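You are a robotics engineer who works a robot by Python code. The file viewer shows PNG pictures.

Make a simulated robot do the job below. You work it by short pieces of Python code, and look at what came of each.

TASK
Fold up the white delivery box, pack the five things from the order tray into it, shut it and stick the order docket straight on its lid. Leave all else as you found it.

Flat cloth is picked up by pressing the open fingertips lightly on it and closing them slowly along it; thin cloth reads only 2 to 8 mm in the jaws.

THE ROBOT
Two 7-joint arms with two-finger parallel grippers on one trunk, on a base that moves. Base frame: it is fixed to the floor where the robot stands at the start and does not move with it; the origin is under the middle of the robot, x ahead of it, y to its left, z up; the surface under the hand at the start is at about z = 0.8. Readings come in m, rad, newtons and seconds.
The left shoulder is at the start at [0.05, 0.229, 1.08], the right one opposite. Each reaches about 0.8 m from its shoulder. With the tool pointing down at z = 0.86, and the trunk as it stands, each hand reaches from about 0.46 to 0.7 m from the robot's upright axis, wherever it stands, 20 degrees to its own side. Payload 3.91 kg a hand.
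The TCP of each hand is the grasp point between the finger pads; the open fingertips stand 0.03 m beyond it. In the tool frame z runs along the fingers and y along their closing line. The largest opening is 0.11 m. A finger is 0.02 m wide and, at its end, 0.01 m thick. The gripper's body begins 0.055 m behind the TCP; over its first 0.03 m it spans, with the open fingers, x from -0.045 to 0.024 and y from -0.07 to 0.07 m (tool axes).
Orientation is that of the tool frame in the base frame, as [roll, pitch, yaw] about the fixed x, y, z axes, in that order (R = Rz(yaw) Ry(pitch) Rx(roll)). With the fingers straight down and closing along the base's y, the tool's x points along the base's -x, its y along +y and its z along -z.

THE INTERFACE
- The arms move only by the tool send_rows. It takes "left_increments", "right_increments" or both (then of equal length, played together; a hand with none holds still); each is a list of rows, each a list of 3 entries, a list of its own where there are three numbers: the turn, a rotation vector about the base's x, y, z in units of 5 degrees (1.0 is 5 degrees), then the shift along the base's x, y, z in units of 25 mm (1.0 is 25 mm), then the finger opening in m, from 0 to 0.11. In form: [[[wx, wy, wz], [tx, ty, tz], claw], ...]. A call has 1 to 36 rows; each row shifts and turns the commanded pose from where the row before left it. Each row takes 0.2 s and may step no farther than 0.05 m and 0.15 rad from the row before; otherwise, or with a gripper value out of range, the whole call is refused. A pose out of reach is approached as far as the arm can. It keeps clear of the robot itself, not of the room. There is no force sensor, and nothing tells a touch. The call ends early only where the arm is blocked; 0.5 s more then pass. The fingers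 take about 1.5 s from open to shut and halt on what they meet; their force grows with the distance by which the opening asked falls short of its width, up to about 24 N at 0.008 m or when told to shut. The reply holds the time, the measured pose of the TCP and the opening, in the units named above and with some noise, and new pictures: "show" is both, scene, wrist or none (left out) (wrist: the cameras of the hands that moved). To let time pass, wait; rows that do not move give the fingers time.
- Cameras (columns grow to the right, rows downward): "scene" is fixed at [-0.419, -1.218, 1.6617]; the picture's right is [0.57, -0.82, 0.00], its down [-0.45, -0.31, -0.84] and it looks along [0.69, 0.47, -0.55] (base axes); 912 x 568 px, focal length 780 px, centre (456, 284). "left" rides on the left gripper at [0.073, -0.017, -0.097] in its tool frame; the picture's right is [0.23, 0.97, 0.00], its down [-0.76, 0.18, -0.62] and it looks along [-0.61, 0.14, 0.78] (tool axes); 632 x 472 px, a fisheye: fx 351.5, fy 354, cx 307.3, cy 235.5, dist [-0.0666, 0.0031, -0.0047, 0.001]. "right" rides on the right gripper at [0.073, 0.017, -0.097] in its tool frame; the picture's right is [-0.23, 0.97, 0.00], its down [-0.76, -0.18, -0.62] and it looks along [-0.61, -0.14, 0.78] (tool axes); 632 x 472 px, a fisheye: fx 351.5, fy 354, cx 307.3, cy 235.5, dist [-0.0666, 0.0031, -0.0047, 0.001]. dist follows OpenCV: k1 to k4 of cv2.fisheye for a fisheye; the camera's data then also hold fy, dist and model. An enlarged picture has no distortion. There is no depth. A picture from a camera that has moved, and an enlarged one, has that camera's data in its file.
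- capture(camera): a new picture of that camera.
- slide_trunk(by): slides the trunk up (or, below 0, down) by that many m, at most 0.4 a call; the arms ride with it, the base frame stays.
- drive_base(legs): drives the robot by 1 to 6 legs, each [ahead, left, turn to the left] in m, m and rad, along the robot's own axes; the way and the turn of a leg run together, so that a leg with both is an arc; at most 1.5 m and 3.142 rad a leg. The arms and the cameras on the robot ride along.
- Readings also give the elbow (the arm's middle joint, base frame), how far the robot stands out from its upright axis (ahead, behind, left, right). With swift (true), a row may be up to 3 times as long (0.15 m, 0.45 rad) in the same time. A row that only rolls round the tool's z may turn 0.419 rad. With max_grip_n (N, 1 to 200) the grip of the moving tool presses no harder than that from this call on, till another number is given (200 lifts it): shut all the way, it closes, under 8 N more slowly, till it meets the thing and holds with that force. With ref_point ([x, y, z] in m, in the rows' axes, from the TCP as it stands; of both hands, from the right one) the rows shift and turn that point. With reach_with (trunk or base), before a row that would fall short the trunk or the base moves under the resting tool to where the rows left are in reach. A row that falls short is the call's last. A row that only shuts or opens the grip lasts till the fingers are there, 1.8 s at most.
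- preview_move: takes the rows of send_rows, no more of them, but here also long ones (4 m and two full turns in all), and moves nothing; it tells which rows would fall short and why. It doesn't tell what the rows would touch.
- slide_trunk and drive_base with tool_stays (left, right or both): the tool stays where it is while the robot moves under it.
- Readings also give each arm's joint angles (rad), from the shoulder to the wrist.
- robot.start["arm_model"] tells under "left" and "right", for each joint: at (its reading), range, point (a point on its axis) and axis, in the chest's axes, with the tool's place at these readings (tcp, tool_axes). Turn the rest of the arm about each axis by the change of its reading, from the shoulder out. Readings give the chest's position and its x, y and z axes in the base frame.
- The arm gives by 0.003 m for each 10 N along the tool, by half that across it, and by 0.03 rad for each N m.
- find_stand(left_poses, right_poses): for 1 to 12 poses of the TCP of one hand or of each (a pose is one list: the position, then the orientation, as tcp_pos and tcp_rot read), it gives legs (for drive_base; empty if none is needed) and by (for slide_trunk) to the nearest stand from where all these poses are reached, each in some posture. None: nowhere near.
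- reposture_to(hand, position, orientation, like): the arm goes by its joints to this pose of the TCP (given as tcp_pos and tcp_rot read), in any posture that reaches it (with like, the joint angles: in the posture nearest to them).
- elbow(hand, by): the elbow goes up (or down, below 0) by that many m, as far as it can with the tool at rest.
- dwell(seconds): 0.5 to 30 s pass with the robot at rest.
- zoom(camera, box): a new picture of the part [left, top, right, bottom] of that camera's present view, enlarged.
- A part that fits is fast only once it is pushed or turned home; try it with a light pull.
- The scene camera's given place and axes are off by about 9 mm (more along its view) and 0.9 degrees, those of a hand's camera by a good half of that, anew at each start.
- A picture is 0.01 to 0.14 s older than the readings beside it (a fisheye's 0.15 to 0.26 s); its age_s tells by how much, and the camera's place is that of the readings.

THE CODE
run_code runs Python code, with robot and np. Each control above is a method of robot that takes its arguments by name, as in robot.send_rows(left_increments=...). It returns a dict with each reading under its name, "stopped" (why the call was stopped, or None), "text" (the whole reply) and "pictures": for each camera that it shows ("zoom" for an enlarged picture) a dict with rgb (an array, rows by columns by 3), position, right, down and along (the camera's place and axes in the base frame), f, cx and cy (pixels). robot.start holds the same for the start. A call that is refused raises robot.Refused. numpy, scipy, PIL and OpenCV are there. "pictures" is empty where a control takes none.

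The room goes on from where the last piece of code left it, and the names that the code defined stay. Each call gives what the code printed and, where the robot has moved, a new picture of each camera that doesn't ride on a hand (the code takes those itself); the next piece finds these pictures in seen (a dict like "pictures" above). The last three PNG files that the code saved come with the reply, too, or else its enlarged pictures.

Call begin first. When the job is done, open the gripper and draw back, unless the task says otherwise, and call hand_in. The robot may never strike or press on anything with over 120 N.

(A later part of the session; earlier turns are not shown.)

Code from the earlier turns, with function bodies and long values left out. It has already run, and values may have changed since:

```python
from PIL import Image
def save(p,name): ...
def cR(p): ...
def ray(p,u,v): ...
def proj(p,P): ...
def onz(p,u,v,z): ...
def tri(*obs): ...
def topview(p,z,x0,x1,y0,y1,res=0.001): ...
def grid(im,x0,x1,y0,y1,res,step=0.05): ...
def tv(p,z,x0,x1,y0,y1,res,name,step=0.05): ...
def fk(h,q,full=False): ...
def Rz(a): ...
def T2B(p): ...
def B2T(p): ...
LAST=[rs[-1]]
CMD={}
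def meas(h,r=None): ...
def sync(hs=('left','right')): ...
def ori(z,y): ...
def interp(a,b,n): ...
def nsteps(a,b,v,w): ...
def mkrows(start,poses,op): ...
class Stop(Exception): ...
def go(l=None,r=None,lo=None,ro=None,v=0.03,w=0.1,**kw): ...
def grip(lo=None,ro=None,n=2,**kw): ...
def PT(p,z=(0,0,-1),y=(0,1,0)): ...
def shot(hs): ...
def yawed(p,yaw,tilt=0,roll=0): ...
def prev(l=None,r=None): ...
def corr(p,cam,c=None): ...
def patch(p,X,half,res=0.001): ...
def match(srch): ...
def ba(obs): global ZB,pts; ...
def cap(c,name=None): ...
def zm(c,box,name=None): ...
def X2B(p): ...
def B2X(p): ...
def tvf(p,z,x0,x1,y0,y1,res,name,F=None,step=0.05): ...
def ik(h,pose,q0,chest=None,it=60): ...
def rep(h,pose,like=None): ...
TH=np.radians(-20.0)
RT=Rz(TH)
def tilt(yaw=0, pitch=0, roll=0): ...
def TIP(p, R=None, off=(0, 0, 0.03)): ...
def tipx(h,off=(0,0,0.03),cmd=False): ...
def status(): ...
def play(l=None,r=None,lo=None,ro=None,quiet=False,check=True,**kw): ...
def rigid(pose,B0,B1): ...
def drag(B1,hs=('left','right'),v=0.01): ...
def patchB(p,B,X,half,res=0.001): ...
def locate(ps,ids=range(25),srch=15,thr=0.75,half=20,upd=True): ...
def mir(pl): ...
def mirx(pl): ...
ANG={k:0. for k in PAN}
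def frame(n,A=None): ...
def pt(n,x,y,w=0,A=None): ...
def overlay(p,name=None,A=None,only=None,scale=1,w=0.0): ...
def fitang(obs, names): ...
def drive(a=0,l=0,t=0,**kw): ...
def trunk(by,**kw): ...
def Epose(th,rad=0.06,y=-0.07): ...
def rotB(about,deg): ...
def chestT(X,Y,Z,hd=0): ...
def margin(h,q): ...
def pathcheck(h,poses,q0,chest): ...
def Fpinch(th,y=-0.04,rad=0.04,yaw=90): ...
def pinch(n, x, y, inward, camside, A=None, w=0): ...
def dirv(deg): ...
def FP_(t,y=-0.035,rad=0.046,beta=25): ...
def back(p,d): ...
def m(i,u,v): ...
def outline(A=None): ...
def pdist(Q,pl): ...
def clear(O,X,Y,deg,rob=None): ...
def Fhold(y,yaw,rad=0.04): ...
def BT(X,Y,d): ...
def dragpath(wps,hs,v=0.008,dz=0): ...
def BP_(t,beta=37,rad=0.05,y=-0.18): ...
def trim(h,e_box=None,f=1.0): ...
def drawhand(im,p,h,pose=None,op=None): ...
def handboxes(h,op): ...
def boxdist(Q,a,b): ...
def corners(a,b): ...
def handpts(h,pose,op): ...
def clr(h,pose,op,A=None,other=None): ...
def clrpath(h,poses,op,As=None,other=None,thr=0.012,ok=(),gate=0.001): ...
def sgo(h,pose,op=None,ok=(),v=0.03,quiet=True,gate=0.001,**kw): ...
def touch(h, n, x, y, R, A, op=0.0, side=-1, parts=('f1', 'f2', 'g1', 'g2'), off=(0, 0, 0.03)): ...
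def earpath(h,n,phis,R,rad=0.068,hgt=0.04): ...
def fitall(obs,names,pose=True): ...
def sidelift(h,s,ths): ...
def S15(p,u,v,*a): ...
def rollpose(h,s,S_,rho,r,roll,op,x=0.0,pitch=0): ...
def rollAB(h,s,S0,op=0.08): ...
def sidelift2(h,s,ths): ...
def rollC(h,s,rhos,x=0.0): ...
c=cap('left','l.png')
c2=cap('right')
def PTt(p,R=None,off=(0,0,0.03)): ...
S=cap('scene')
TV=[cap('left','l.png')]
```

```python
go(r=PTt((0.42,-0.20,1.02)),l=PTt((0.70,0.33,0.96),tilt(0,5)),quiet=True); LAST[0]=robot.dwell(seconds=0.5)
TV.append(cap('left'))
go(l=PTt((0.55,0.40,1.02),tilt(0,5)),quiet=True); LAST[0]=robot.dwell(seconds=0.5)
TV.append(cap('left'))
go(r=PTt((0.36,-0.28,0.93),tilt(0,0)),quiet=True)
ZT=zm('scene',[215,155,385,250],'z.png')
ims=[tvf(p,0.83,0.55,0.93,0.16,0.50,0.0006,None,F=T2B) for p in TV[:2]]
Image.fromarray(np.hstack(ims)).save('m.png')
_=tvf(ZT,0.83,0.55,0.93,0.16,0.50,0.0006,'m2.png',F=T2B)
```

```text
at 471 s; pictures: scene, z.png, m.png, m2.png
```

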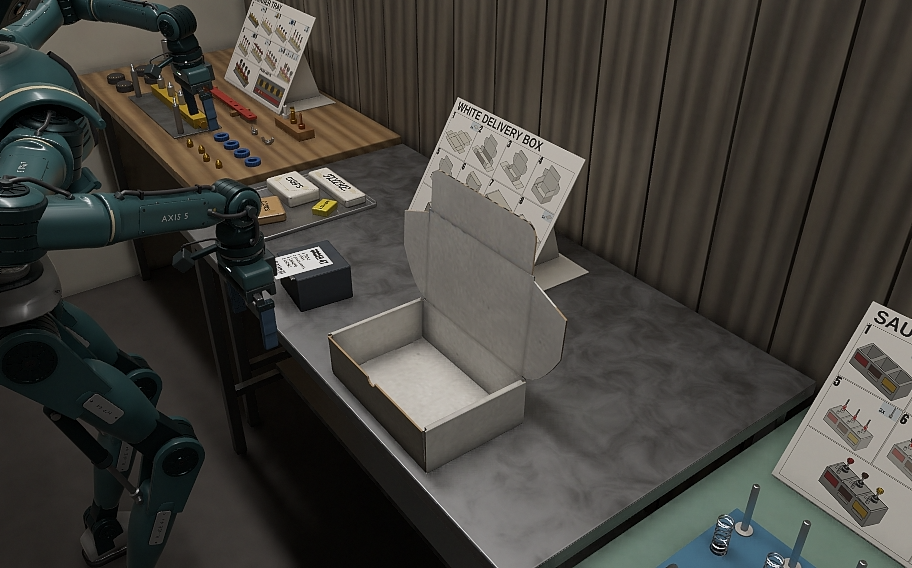

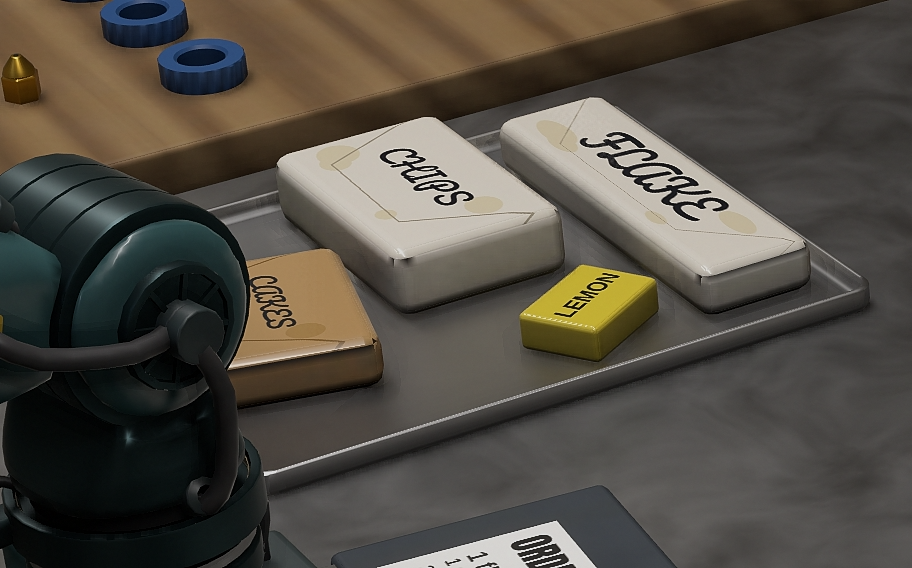

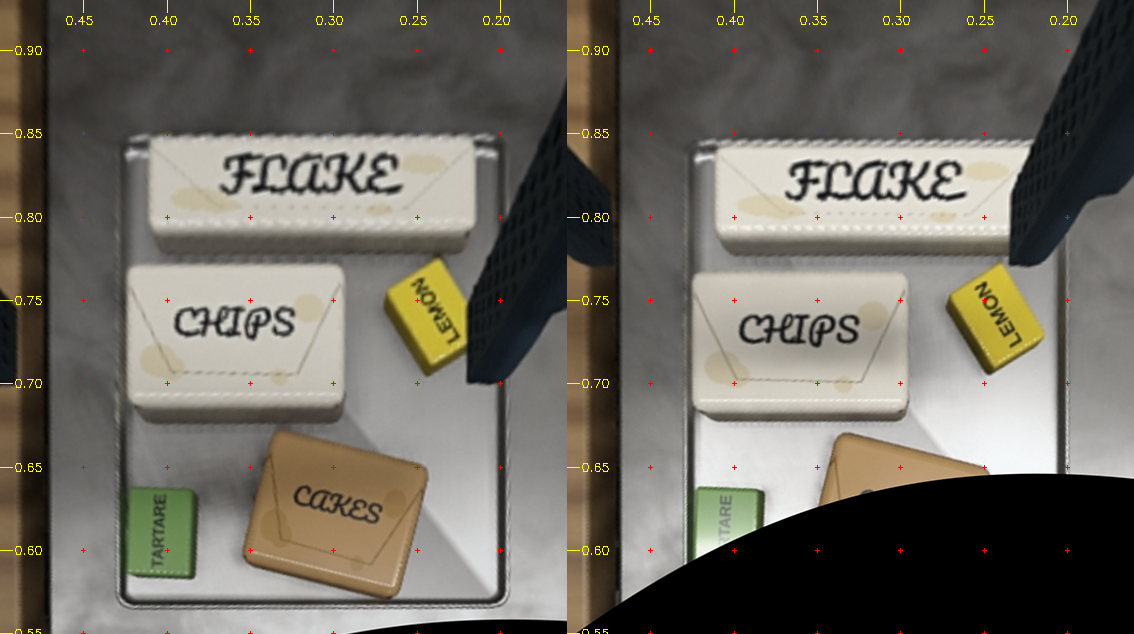

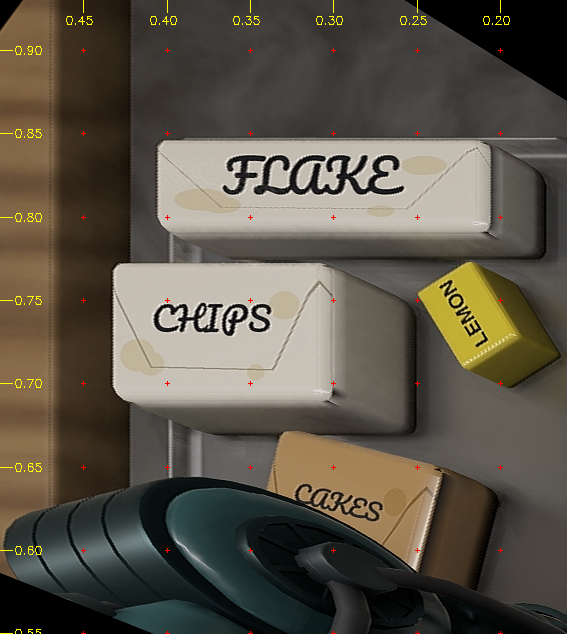

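```python
def tvpt(p,z,u,v,x1=0.93,y1=0.50,res=0.0006): return (p,*proj(p,T2B((x1-v*res,y1-u*res,z)))[0])
for nm,o in [('FLAKE F',[tvpt(TV[0],.83,420,164),tvpt(TV[1],.83,987-567,171),tvpt(ZT,.83,424,165)]),('CHIPS spot',[tvpt(TV[0],.83,279,377),tvpt(TV[1],.83,843-567,384),tvpt(ZT,.83,256,371)]),('CAKES spot',[tvpt(TV[0],.83,396,503),tvpt(ZT,.83,395,502)]),('LEMON N',[tvpt(TV[0],.83,419,286),tvpt(TV[1],.83,981-567,291),tvpt(ZT,.83,449,290)])]:
    X,e=tri(*o); print(nm,B2T(X),e)
print('rim',[B2T(onz(ZT,868,283,z)) for z in (0.808,0.812,0.816)], B2T(onz(ZT,868,305,0.8)))
print('rimL',[B2T(onz(TV[0],165,256,z)) for z in (0.808,0.812,0.816)])
ims=[tvf(TV[1],0.834,0.66,0.88,0.18,0.45,0.0005,None,F=T2B,step=0.02),tvf(TV[1],0.827,0.66,0.88,0.18,0.45,0.0005,None,F=T2B,step=0.02),tvf(TV[1],0.819,0.66,0.88,0.18,0.45,0.0005,None,F=T2B,step=0.02)]
ims2=[tvf(TV[2],z,0.55,0.77,0.18,0.45,0.0005,None,F=T2B,step=0.02) for z in (0.827,0.819,0.812)]
n0=min(i.shape[0] for i in ims+ims2); n1=min(i.shape[1] for i in ims+ims2)
Image.fromarray(np.vstack([np.hstack([i[:n0,:n1] for i in ims]),np.hstack([i[:n0,:n1] for i in ims2])])).save('m.png')
```

```text
FLAKE F [0.8314 0.2475 0.8284] [0.0013, 0.002, 0.0008]
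CHIPS spot [0.6998 0.3327 0.8366] [0.0008, 0.0026, 0.0019]
CAKES spot [0.6284 0.2623 0.8301] [0.0003, 0.0003]
LEMON N [0.7635 0.2477 0.8202] [0.0017, 0.0026, 0.0009]
rim [array([0.8685, 0.1968, 0.808 ]), array([0.8645, 0.1899, 0.812 ]), array([0.8605, 0.1829, 0.816 ])] [0.865 0.192 0.8  ]
rimL [array([0.8688, 0.1985, 0.808 ]), array([0.8648, 0.2   , 0.812 ]), array([0.8607, 0.2014, 0.816 ])]
at 471 s; pictures: m.png
```

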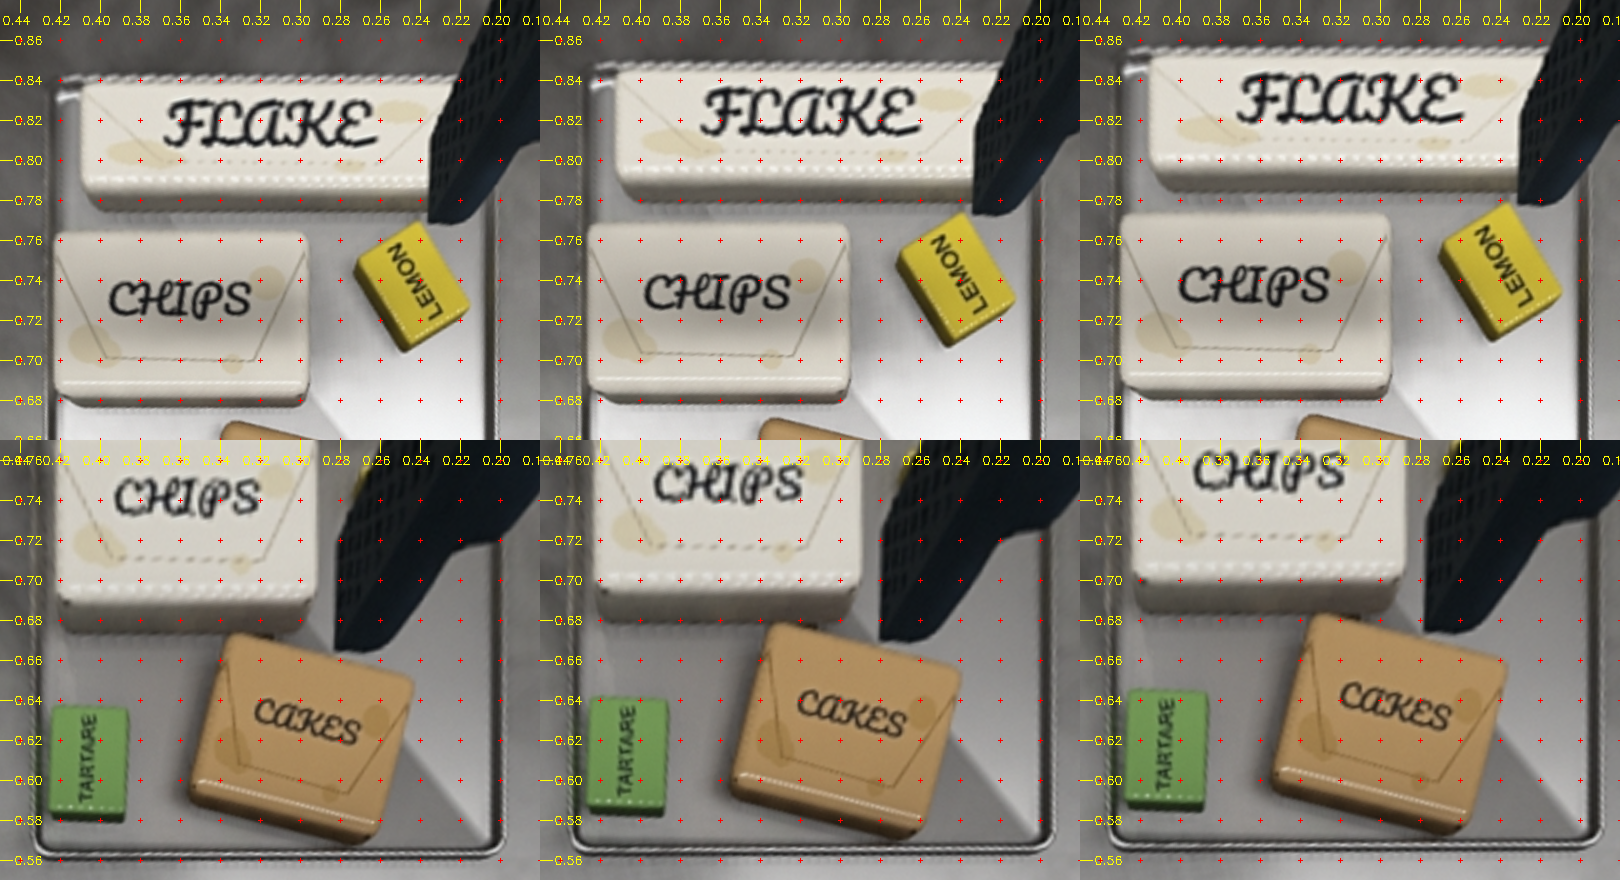

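```python
def goto(X,Y,hd=0,turn_first=True):
    x,y,a=LAST[0]['robot x, y, heading']; cur=np.array([x,y,0]); tgt=T2B((X,Y,0)); a1=TH+np.radians(hd); da=a1-a
    d=Rz(a1 if turn_first else a).T@(tgt-cur); legs=[[float(d[0]),float(d[1]),0]]
    if abs(da)>0.01: legs=[[0,0,float(da)]]+legs if turn_first else legs+[[0,0,float(da)]]
    r=robot.drive_base(legs=legs); LAST[0]=r
    if r['stopped']: print('DRIVE',r['stopped'])
    sync(); print('robot T',B2T(list(r['robot x, y, heading'][:2])+[0]).round(3),np.degrees(r['robot x, y, heading'][2]-TH).round(1))
def RP(p,R=None):
    # fingertip pose in the robot's own axes
    x,y,a=LAST[0]['robot x, y, heading']; R=Rz(a)@(tilt() if R is None else R)
    return np.array([x,y,0])+Rz(a)@np.array(p,float)-R[:,2]*0.03,R
def tipT(h): P,R=meas(h); return B2T(P+R[:,2]*0.03)
go(r=RP((0.22,-0.45,1.0)),l=RP((0.42,0.22,1.0)),quiet=True)
goto(0.125,0.11,-20,False); trunk(-0.06)
G=(0.7265,0.3575)
go(l=PTt((*G,0.90),tilt(-90)),lo=0.095,quiet=True); trim('left',f=0.7)
go(l=PTt((*G,0.85),tilt(-90)),v=0.015); LAST[0]=robot.dwell(seconds=0.5); print(tipT('left'))
c=cap('left','l.png'); _=tvf(c,0.8345,0.64,0.86,0.24,0.48,0.0004,'m.png',F=T2B,step=0.02)
```

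```text
robot T [0.127 0.111 0.   ] -19.5
chest [0.155, 0.0592, 1.1386]
l tip [0.162  0.8069 0.8494] err mm [ 0.7 -0.6 -0.6] rot [-0.   0.3  0.4] open 0.0949 q [ 1.64  1.13 -1.88  1.44  1.64 -1.33 -0.93]
r tip [-0.3844  0.0621  0.9396] err mm [-0.   0.1 -0.1] rot [0. 0. 0.] open 0.1099 q [ 1.32  2.06 -1.31  2.33  1.68 -1.52  0.28]
[0.7263 0.3578 0.8489]
at 481 s; pictures: scene, l.png, m.png
```

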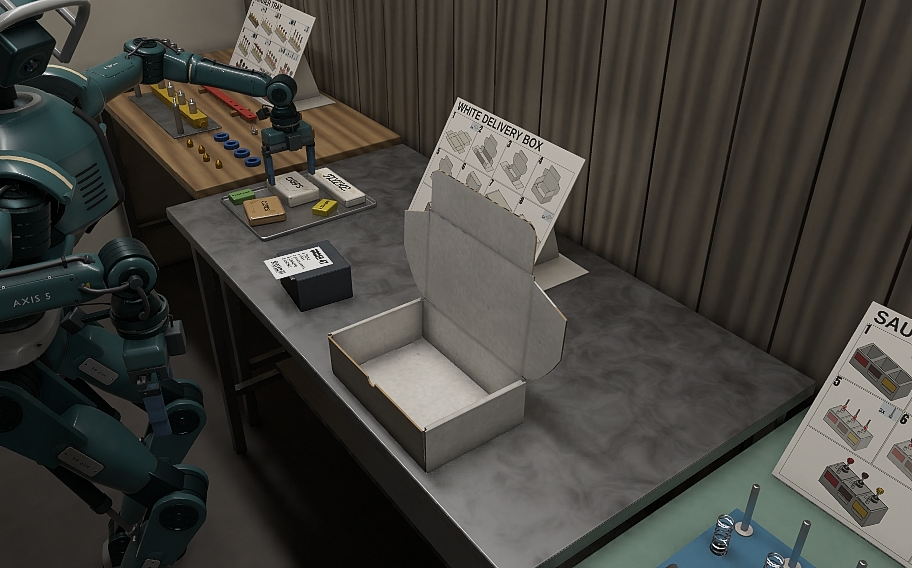

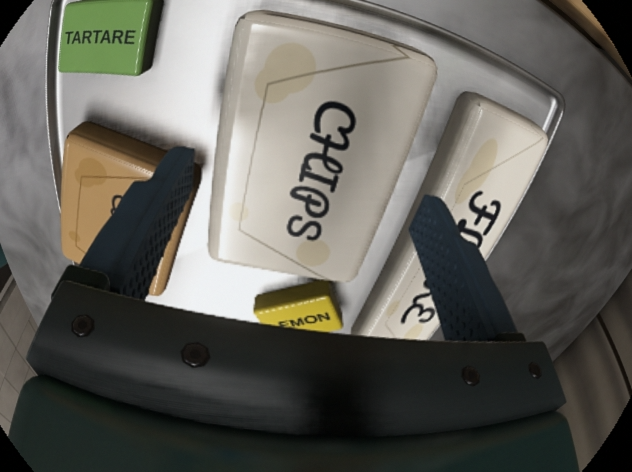

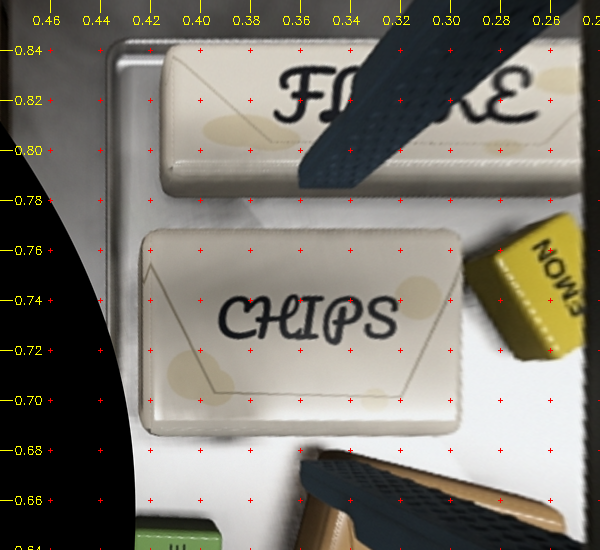

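```python
G=(0.727,0.3605)
go(l=PTt((*G,0.810),tilt(-90)),v=0.01)
grip(lo=0,max_grip_n=14)
go(l=PTt((*G,0.85),tilt(-90)),v=0.01,quiet=True); go(l=PTt((*G,0.96),tilt(-90)),v=0.025)
c=cap('left','l.png'); zm('scene',[200,90,400,250],'z.png')
```

```text
l tip [0.163  0.8111 0.8099] err mm [ 1.2  0.5 -0.1] rot [0.1 0.4 0.4] open 0.0949 q [ 1.6   1.1  -1.95  1.4   1.65 -1.23 -0.94]
r tip [-0.3843  0.062   0.9396] err mm [ 0.1  0.  -0.1] rot [-0.1 -0.  -0. ] open 0.1099 q [ 1.32  2.06 -1.3   2.33  1.69 -1.52  0.28]
l tip [0.1631 0.8109 0.8099] err mm [ 1.2  0.3 -0.1] rot [ 0.2  0.3 -0.3] open 0.0848 q [ 1.6   1.1  -1.95  1.4   1.65 -1.23 -0.95]
r tip [-0.3844  0.0621  0.9393] err mm [ 0.   0.  -0.4] rot [0. 0. 0.] open 0.1099 q [ 1.32  2.06 -1.3   2.33  1.68 -1.52  0.28]
l tip [0.1612 0.8109 0.9598] err mm [-0.6  0.4 -0.2] rot [ 0.1  0.3 -0.3] open 0.0848 q [ 1.83  1.16 -1.8   1.45  1.67 -1.6  -0.94]
r tip [-0.3842  0.0622  0.9393] err mm [ 0.2  0.2 -0.4] rot [-0.1  0.  -0. ] open 0.1099 q [ 1.32  2.06 -1.32  2.33  1.67 -1.51  0.28]
at 486 s; pictures: scene, l.png, z.png
```

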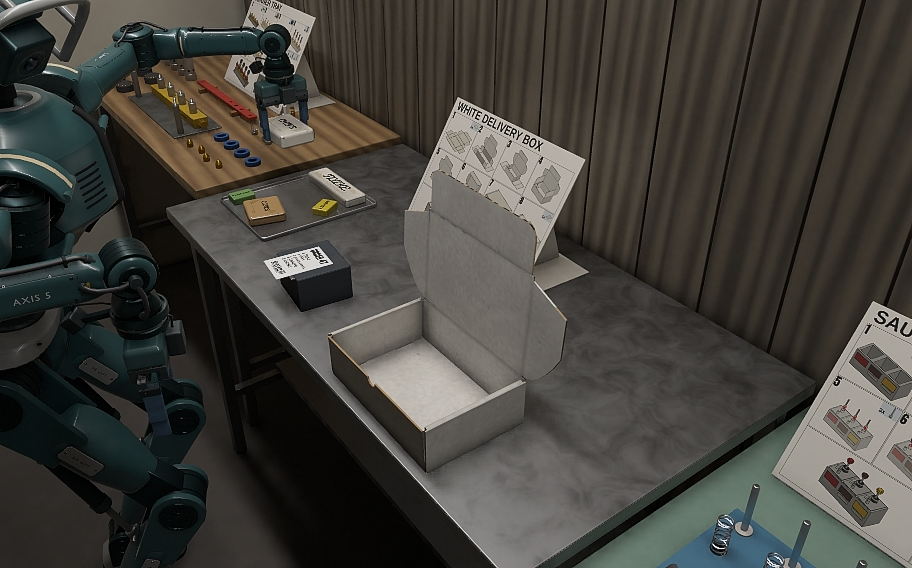

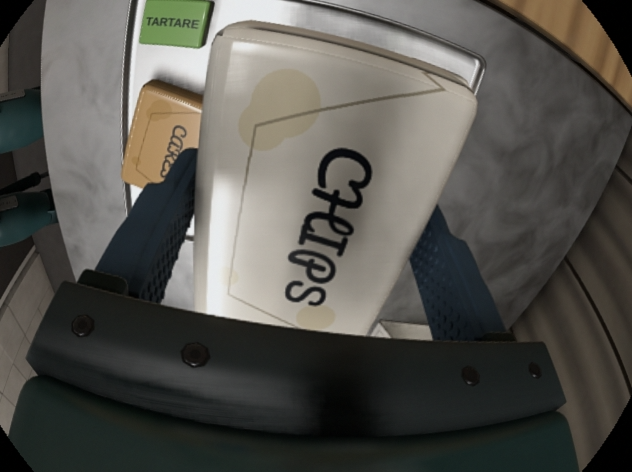

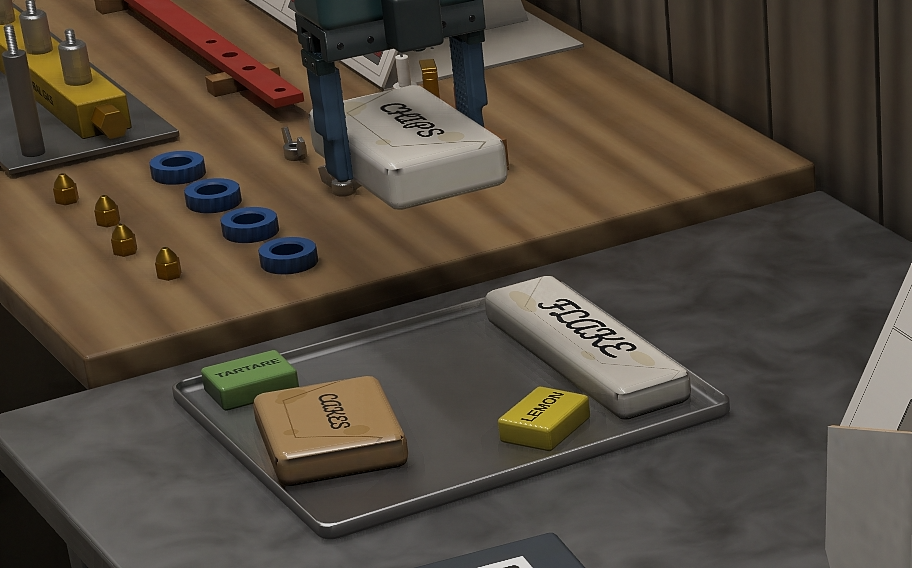

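```python
b=zm('scene',[310,160,590,480]); overlay(b,'b.png')
def carry_in():
    go(l=RP((0.40,0.22,0.97),tilt(0)),quiet=True)
def tobox(): goto(0.07,-0.60,0,True)
def totray(): goto(0.125,0.11,-20,False)
carry_in(); tobox()
sgo('left',TIP((0.0,0.063,0.95)),quiet=False); trim('left',f=0.7); LAST[0]=robot.dwell(seconds=0.5)
c=cap('left'); overlay(c,'l.png',scale=1.5);
```

```text
robot T [ 0.057 -0.6    0.   ] -1.3
l tip [-0.0024  0.0627  0.9487] err mm [-2.3 -0.3 -1.3] rot [ 0.   0.2 -0.1] open 0.0848 q [ 1.82  0.75 -1.83  1.6   1.75 -1.48  0.84]
r tip [-0.2971 -0.6038  0.9406] err mm [-0.3  0.3  0.2] rot [-0.1  0.  -0. ] open 0.1099 q [ 1.32  2.06 -1.32  2.33  1.67 -1.51  0.28]
at 498 s; pictures: scene, b.png, l.png
```

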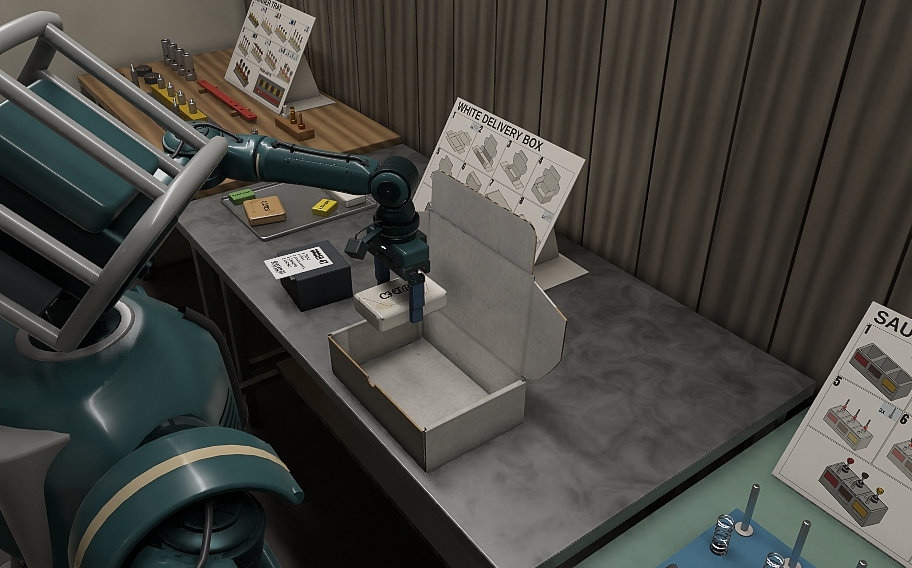

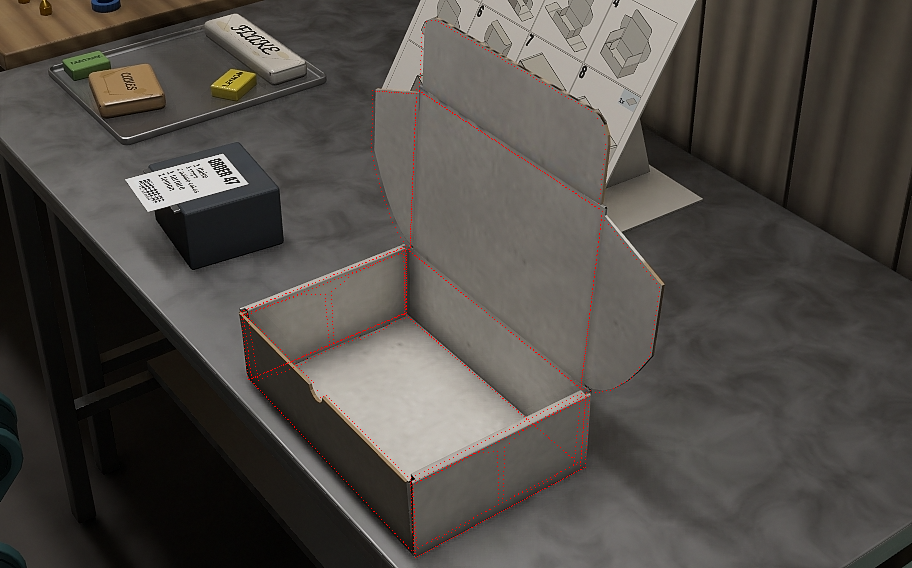

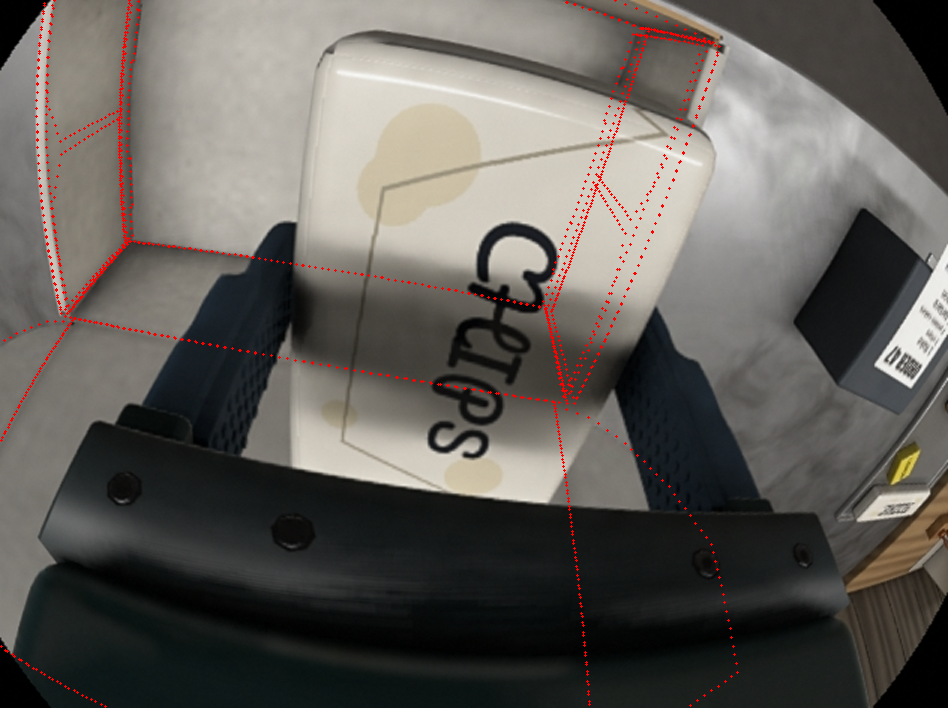

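```python
def place(x,y,z,op,R=None,top=0.95):
    sgo('left',TIP((x,y,top),R),op=0.0 if False else None,gate=None) if False else None
    w=LAST[0]['left_opening']
    clrpath('left',interp(TIP((x,y,top),R),TIP((x,y,z),R),10),op,thr=0.008)
    go(l=TIP((x,y,top),R),quiet=True); go(l=TIP((x,y,z+0.015),R),v=0.02,quiet=True); go(l=TIP((x,y,z),R),v=0.005)
    grip(lo=op,n=3,quiet=True); go(l=TIP((x,y,z+0.04),R),v=0.01,quiet=True); go(l=TIP((x,y,top),R),v=0.025,quiet=True)
    LAST[0]=robot.dwell(seconds=0.5); return cap('left')
c=place(0.008,0.063,0.811,0.096); save(c,'l0.png')
carry_in(); totray()
G=(0.6235,0.299)
go(l=PTt((*G,0.90),tilt(-13)),lo=0.11,quiet=True); trim('left',f=0.7)
go(l=PTt((*G,0.85),tilt(-13)),v=0.015,quiet=True); LAST[0]=robot.dwell(seconds=0.5); print(tipT('left'))
c=cap('left','l.png'); _=tvf(c,0.8275,0.54,0.76,0.20,0.44,0.0004,'m.png',F=T2B,step=0.02)
```

```text
l tip [0.0083 0.0633 0.8112] err mm [0.3 0.2 0.2] rot [ 0.1 -0.  -0. ] open 0.0848 q [ 1.58  0.69 -1.92  1.5   1.6  -1.23  0.82]
r tip [-0.2971 -0.6038  0.9406] err mm [-0.3  0.3  0.2] rot [0. 0. 0.] open 0.1099 q [ 1.32  2.06 -1.31  2.33  1.68 -1.52  0.28]
robot T [0.125 0.11  0.   ] -19.9
[0.6237 0.3    0.8496]
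at 518 s; pictures: scene, l0.png, l.png, m.png
```

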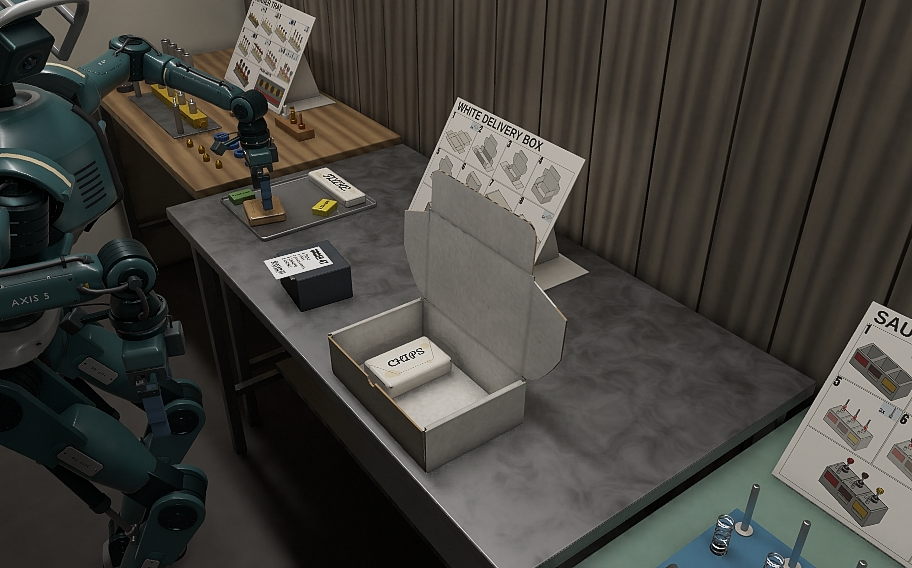

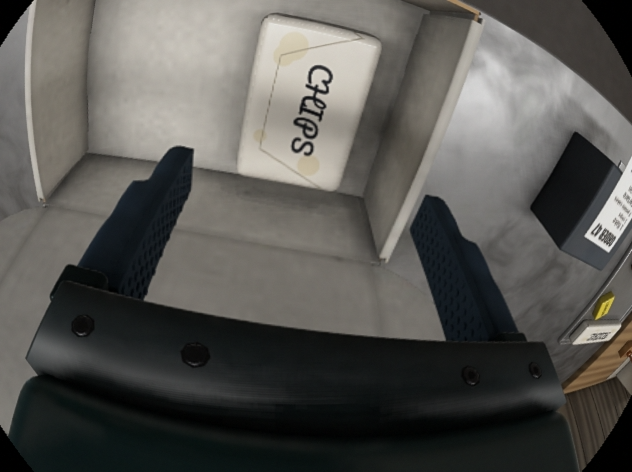

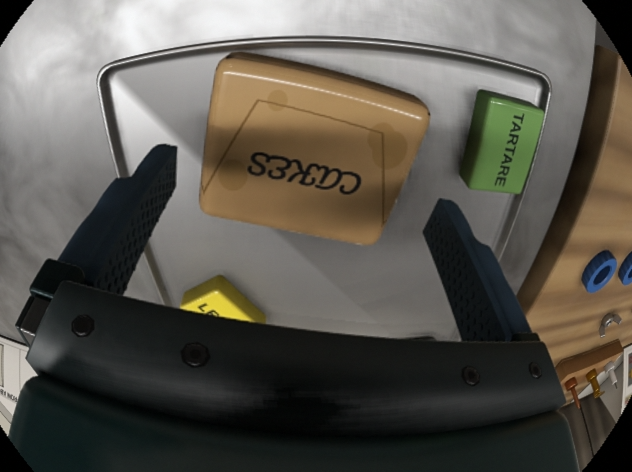

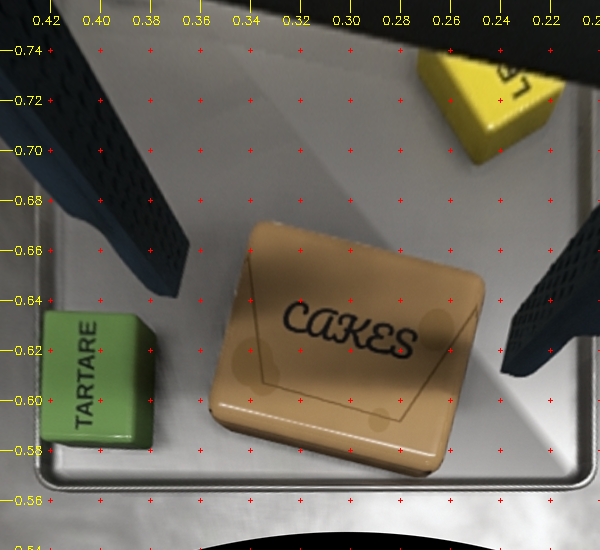

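```python
def pick(G,yaw,z):
    go(l=PTt((*G,0.85),tilt(yaw)),quiet=True); go(l=PTt((*G,z),tilt(yaw)),v=0.008,quiet=True); print('down',tipT('left'))
    grip(lo=0,quiet=True); print('grip',LAST[0]['left_opening'],tipT('left'))
    go(l=PTt((*G,0.85),tilt(yaw)),v=0.01,quiet=True); go(l=PTt((*G,0.96),tilt(yaw)),v=0.025,quiet=True); print('held',LAST[0]['left_opening'])
    return cap('left')
c=pick((0.6225,0.301),-13,0.8085); save(c,'l0.png')
assert 0.088<LAST[0]['left_opening']<0.103
carry_in(); tobox()
sgo('left',TIP((0.0,-0.058,0.95))); trim('left',f=0.7)
c=place(0.028,-0.058,0.8095,0.105); save(c,'l1.png')
carry_in(); totray()
G=(0.745,0.240)
go(l=PTt((*G,0.90),tilt(30)),lo=0.06,quiet=True); trim('left',f=0.7)
go(l=PTt((*G,0.85),tilt(30)),v=0.015,quiet=True); LAST[0]=robot.dwell(seconds=0.5); print(tipT('left'))
c=cap('left'); _=tvf(c,0.819,0.66,0.88,0.14,0.38,0.0004,'m.png',F=T2B,step=0.02)
```

```text
down [0.6229 0.3016 0.8073]
grip 0.0995 [0.6227 0.3008 0.8086]
held 0.0995
robot T [ 0.065 -0.597  0.   ] -1.0
left clear: f-base 7@9
l tip [ 0.0264 -0.057   0.81  ] err mm [-1.7  1.   0.5] rot [ 0.1 -0.2  0.1] open 0.0995 q [ 1.51  0.38 -1.83  1.33  1.58 -1.28  0.98]
r tip [-0.2899 -0.6012  0.9387] err mm [ 0.  -0.3 -0.2] rot [ 0.1 -0.   0. ] open 0.1099 q [ 1.32  2.06 -1.32  2.33  1.68 -1.51  0.28]
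robot T [0.126 0.116 0.   ] -20.2
[0.7449 0.2398 0.85  ]
at 556 s; pictures: scene, l0.png, l1.png, m.png
```

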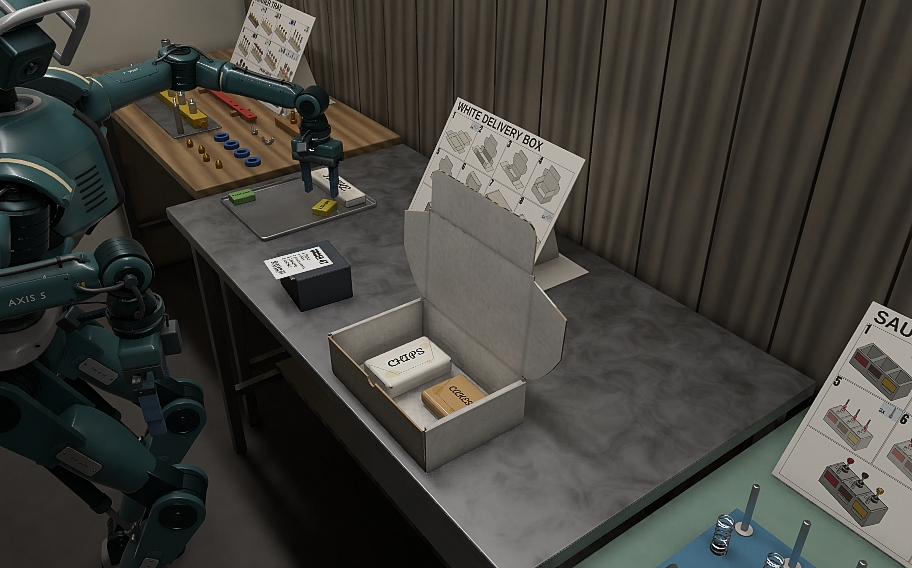

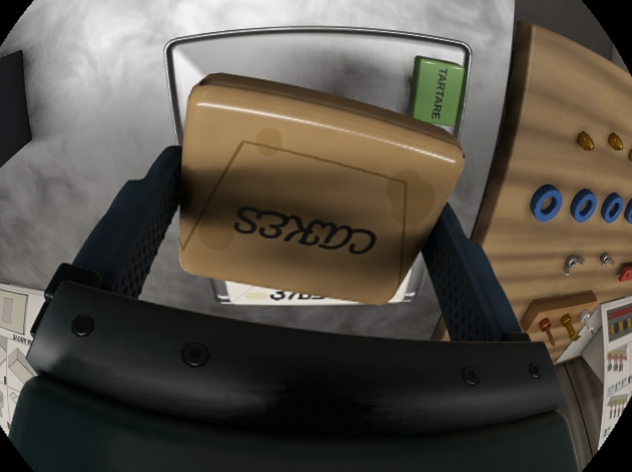

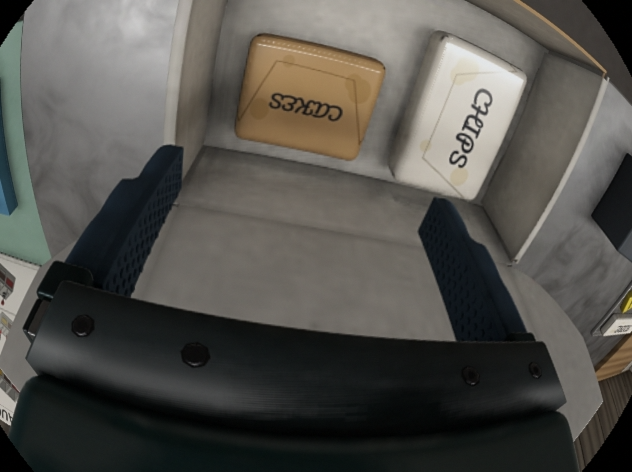

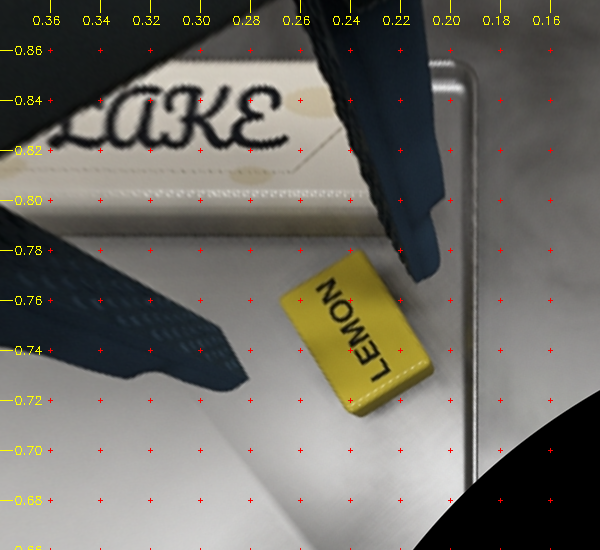

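```python
grip(lo=0.052,quiet=True)
c=pick((0.747,0.2385),32,0.809); save(c,'l0.png')
assert 0.033<LAST[0]['left_opening']<0.045
carry_in(); tobox()
sgo('left',TIP((-0.04,-0.08,0.95))); trim('left',f=0.7)
c=place(-0.044,-0.087,0.810,0.05); save(c,'l1.png')
carry_in(); totray()
G=(0.613,0.405)
go(l=PTt((*G,0.90),tilt(0)),lo=0.056,quiet=True); trim('left',f=0.7)
go(l=PTt((*G,0.85),tilt(0)),v=0.015,quiet=True); LAST[0]=robot.dwell(seconds=0.5); print(tipT('left'))
c=cap('left'); _=tvf(c,0.819,0.54,0.70,0.32,0.48,0.0003,'m.png',F=T2B,step=0.02)
```

```text
down [0.7462 0.238  0.8091]
grip 0.0391 [0.7474 0.2386 0.8097]
held 0.0391
robot T [ 0.072 -0.612  0.   ] -0.1
left clear: f-base 7@9, g-IR 7@7, g-TR 7@6
l tip [-0.0444 -0.0854  0.8107] err mm [-0.3  1.5  0.7] rot [0.1 0.1 0.2] open 0.0391 q [ 1.54  0.42 -1.86  1.66  1.52 -1.28  1.24]
r tip [-0.2736 -0.6107  0.9401] err mm [-1.2  0.1 -0.2] rot [-0.1 -0.  -0. ] open 0.1099 q [ 1.31  2.07 -1.29  2.32  1.69 -1.52  0.28]
robot T [0.114 0.12  0.   ] -19.9
[0.6136 0.4034 0.8481]
at 596 s; pictures: scene, l0.png, l1.png, m.png
```

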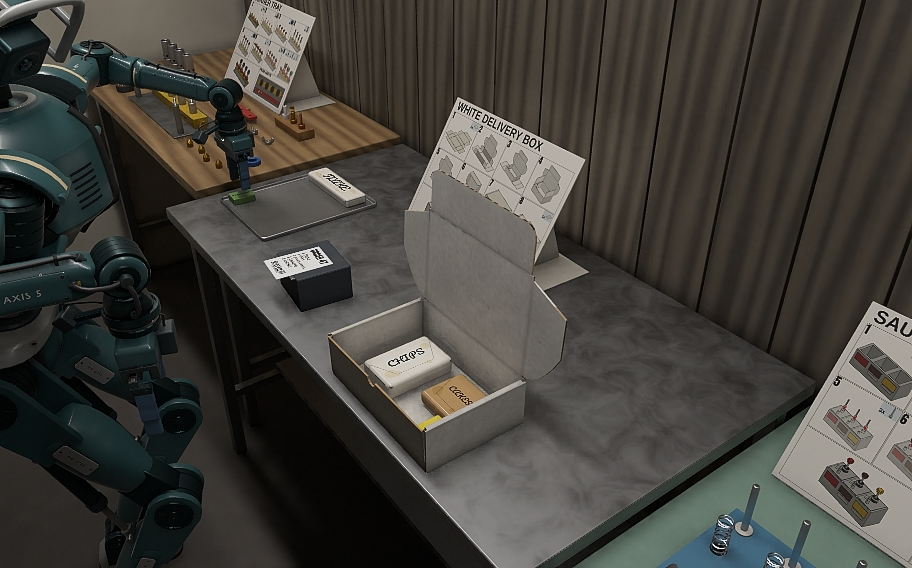

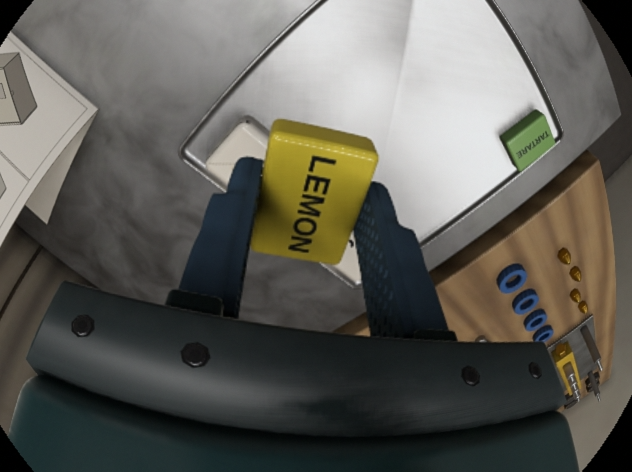

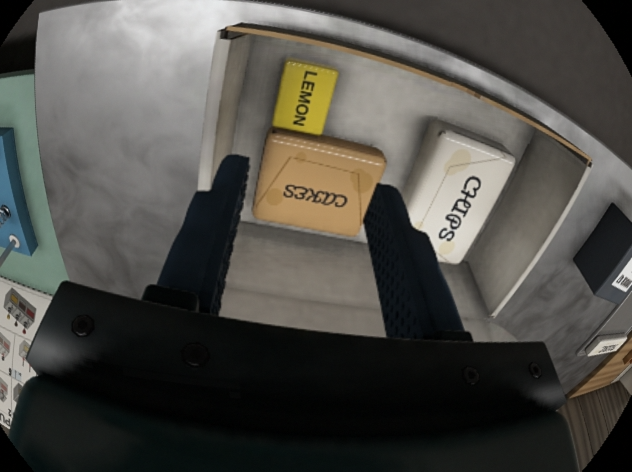

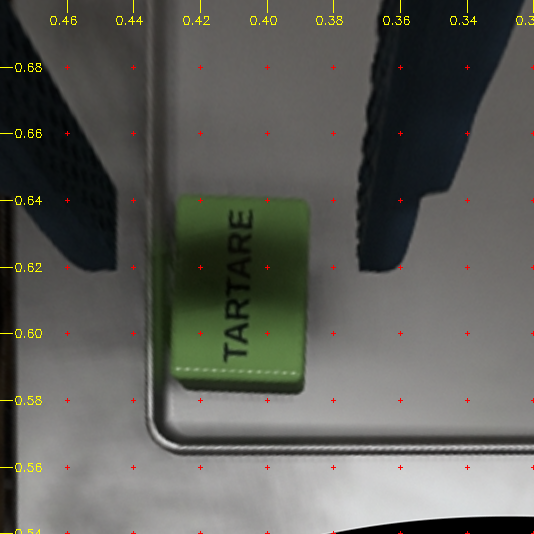

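```python
trim('left',f=0.7)
c=pick((0.614,0.4075),-1.5,0.8115); save(c,'l0.png')
assert 0.033<LAST[0]['left_opening']<0.045
carry_in(); tobox()
sgo('left',TIP((-0.04,-0.02,0.95))); trim('left',f=0.7)
c=place(-0.045,-0.024,0.8125,0.05); save(c,'l1.png')
carry_in(); totray()
G=(0.819,0.311)
go(l=PTt((*G,0.90),tilt(-90)),lo=0.072,quiet=True); trim('left',f=0.7)
go(l=PTt((*G,0.85),tilt(-90)),v=0.015,quiet=True); LAST[0]=robot.dwell(seconds=0.5); print(tipT('left'))
c=cap('left'); _=tvf(c,0.827,0.74,0.90,0.18,0.46,0.0004,'m.png',F=T2B,step=0.02)
```

```text
down [0.6134 0.4066 0.8114]
grip 0.0391 [0.6139 0.4063 0.8114]
held 0.039
robot T [ 0.075 -0.599  0.   ] 0.2
l tip [-0.0437 -0.025   0.8113] err mm [ 1.2 -1.1 -1.2] rot [ 0.1 -0.1  0.2] open 0.039 q [ 1.44  0.6  -1.73  1.75  1.41 -1.36  1.18]
r tip [-0.268  -0.5977  0.9399] err mm [-0.   0.3  0.1] rot [0. 0. 0.] open 0.1099 q [ 1.28  2.07 -1.29  2.33  1.68 -1.49  0.27]
robot T [0.132 0.118 0.   ] -20.0
[0.8194 0.3104 0.8504]
at 634 s; pictures: scene, l0.png, l1.png, m.png
```

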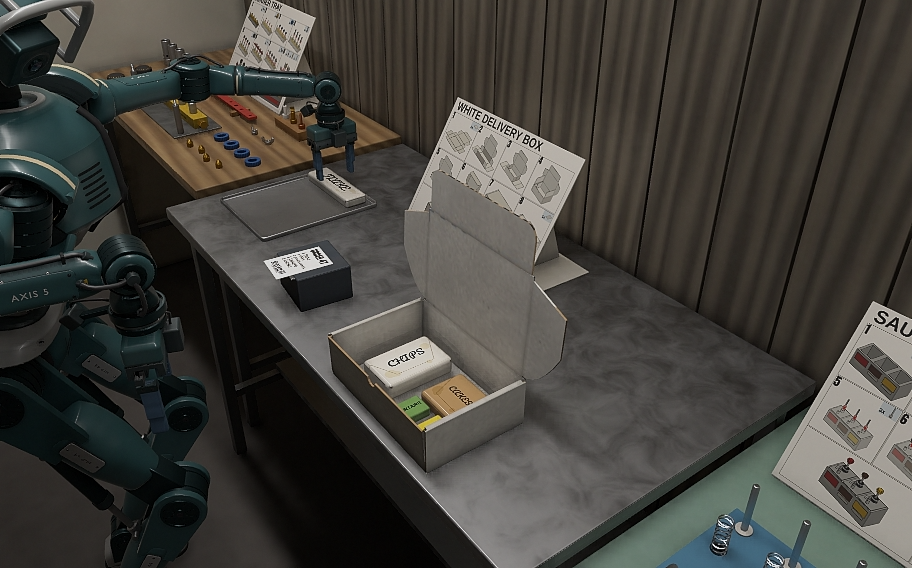

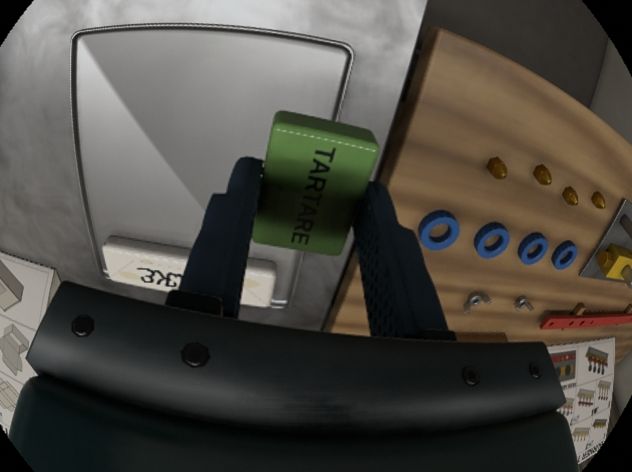

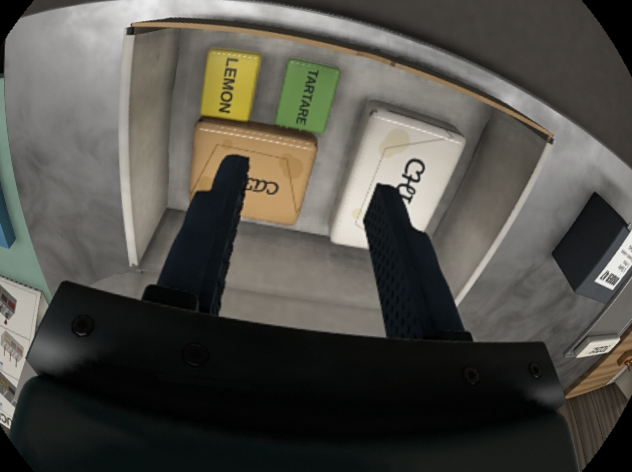

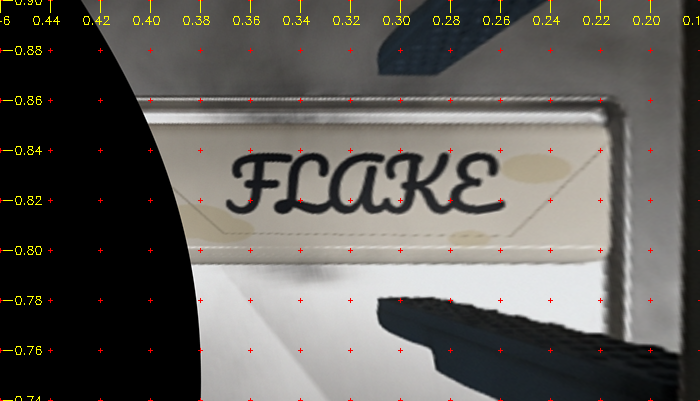

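```python
c=pick((0.822,0.3125),-90,0.811); save(c,'l0.png')
assert 0.05<LAST[0]['left_opening']<0.064
go(l=RP((0.42,0.22,0.97),tilt(-90)),quiet=True); tobox()
sgo('left',TIP((-0.01,0.0,0.95),tilt(-90))); trim('left',f=0.7); LAST[0]=robot.dwell(seconds=0.5)
c=cap('left'); overlay(c,'l.png',scale=1.5); zm('scene',[310,220,560,480],'z.png')
```

```text
down [0.8235 0.3118 0.8124]
grip 0.0576 [0.8235 0.3115 0.8124]
held 0.0576
robot T [ 0.064 -0.609  0.   ] -0.6
at 651 s; pictures: scene, l0.png, l.png, z.png
```

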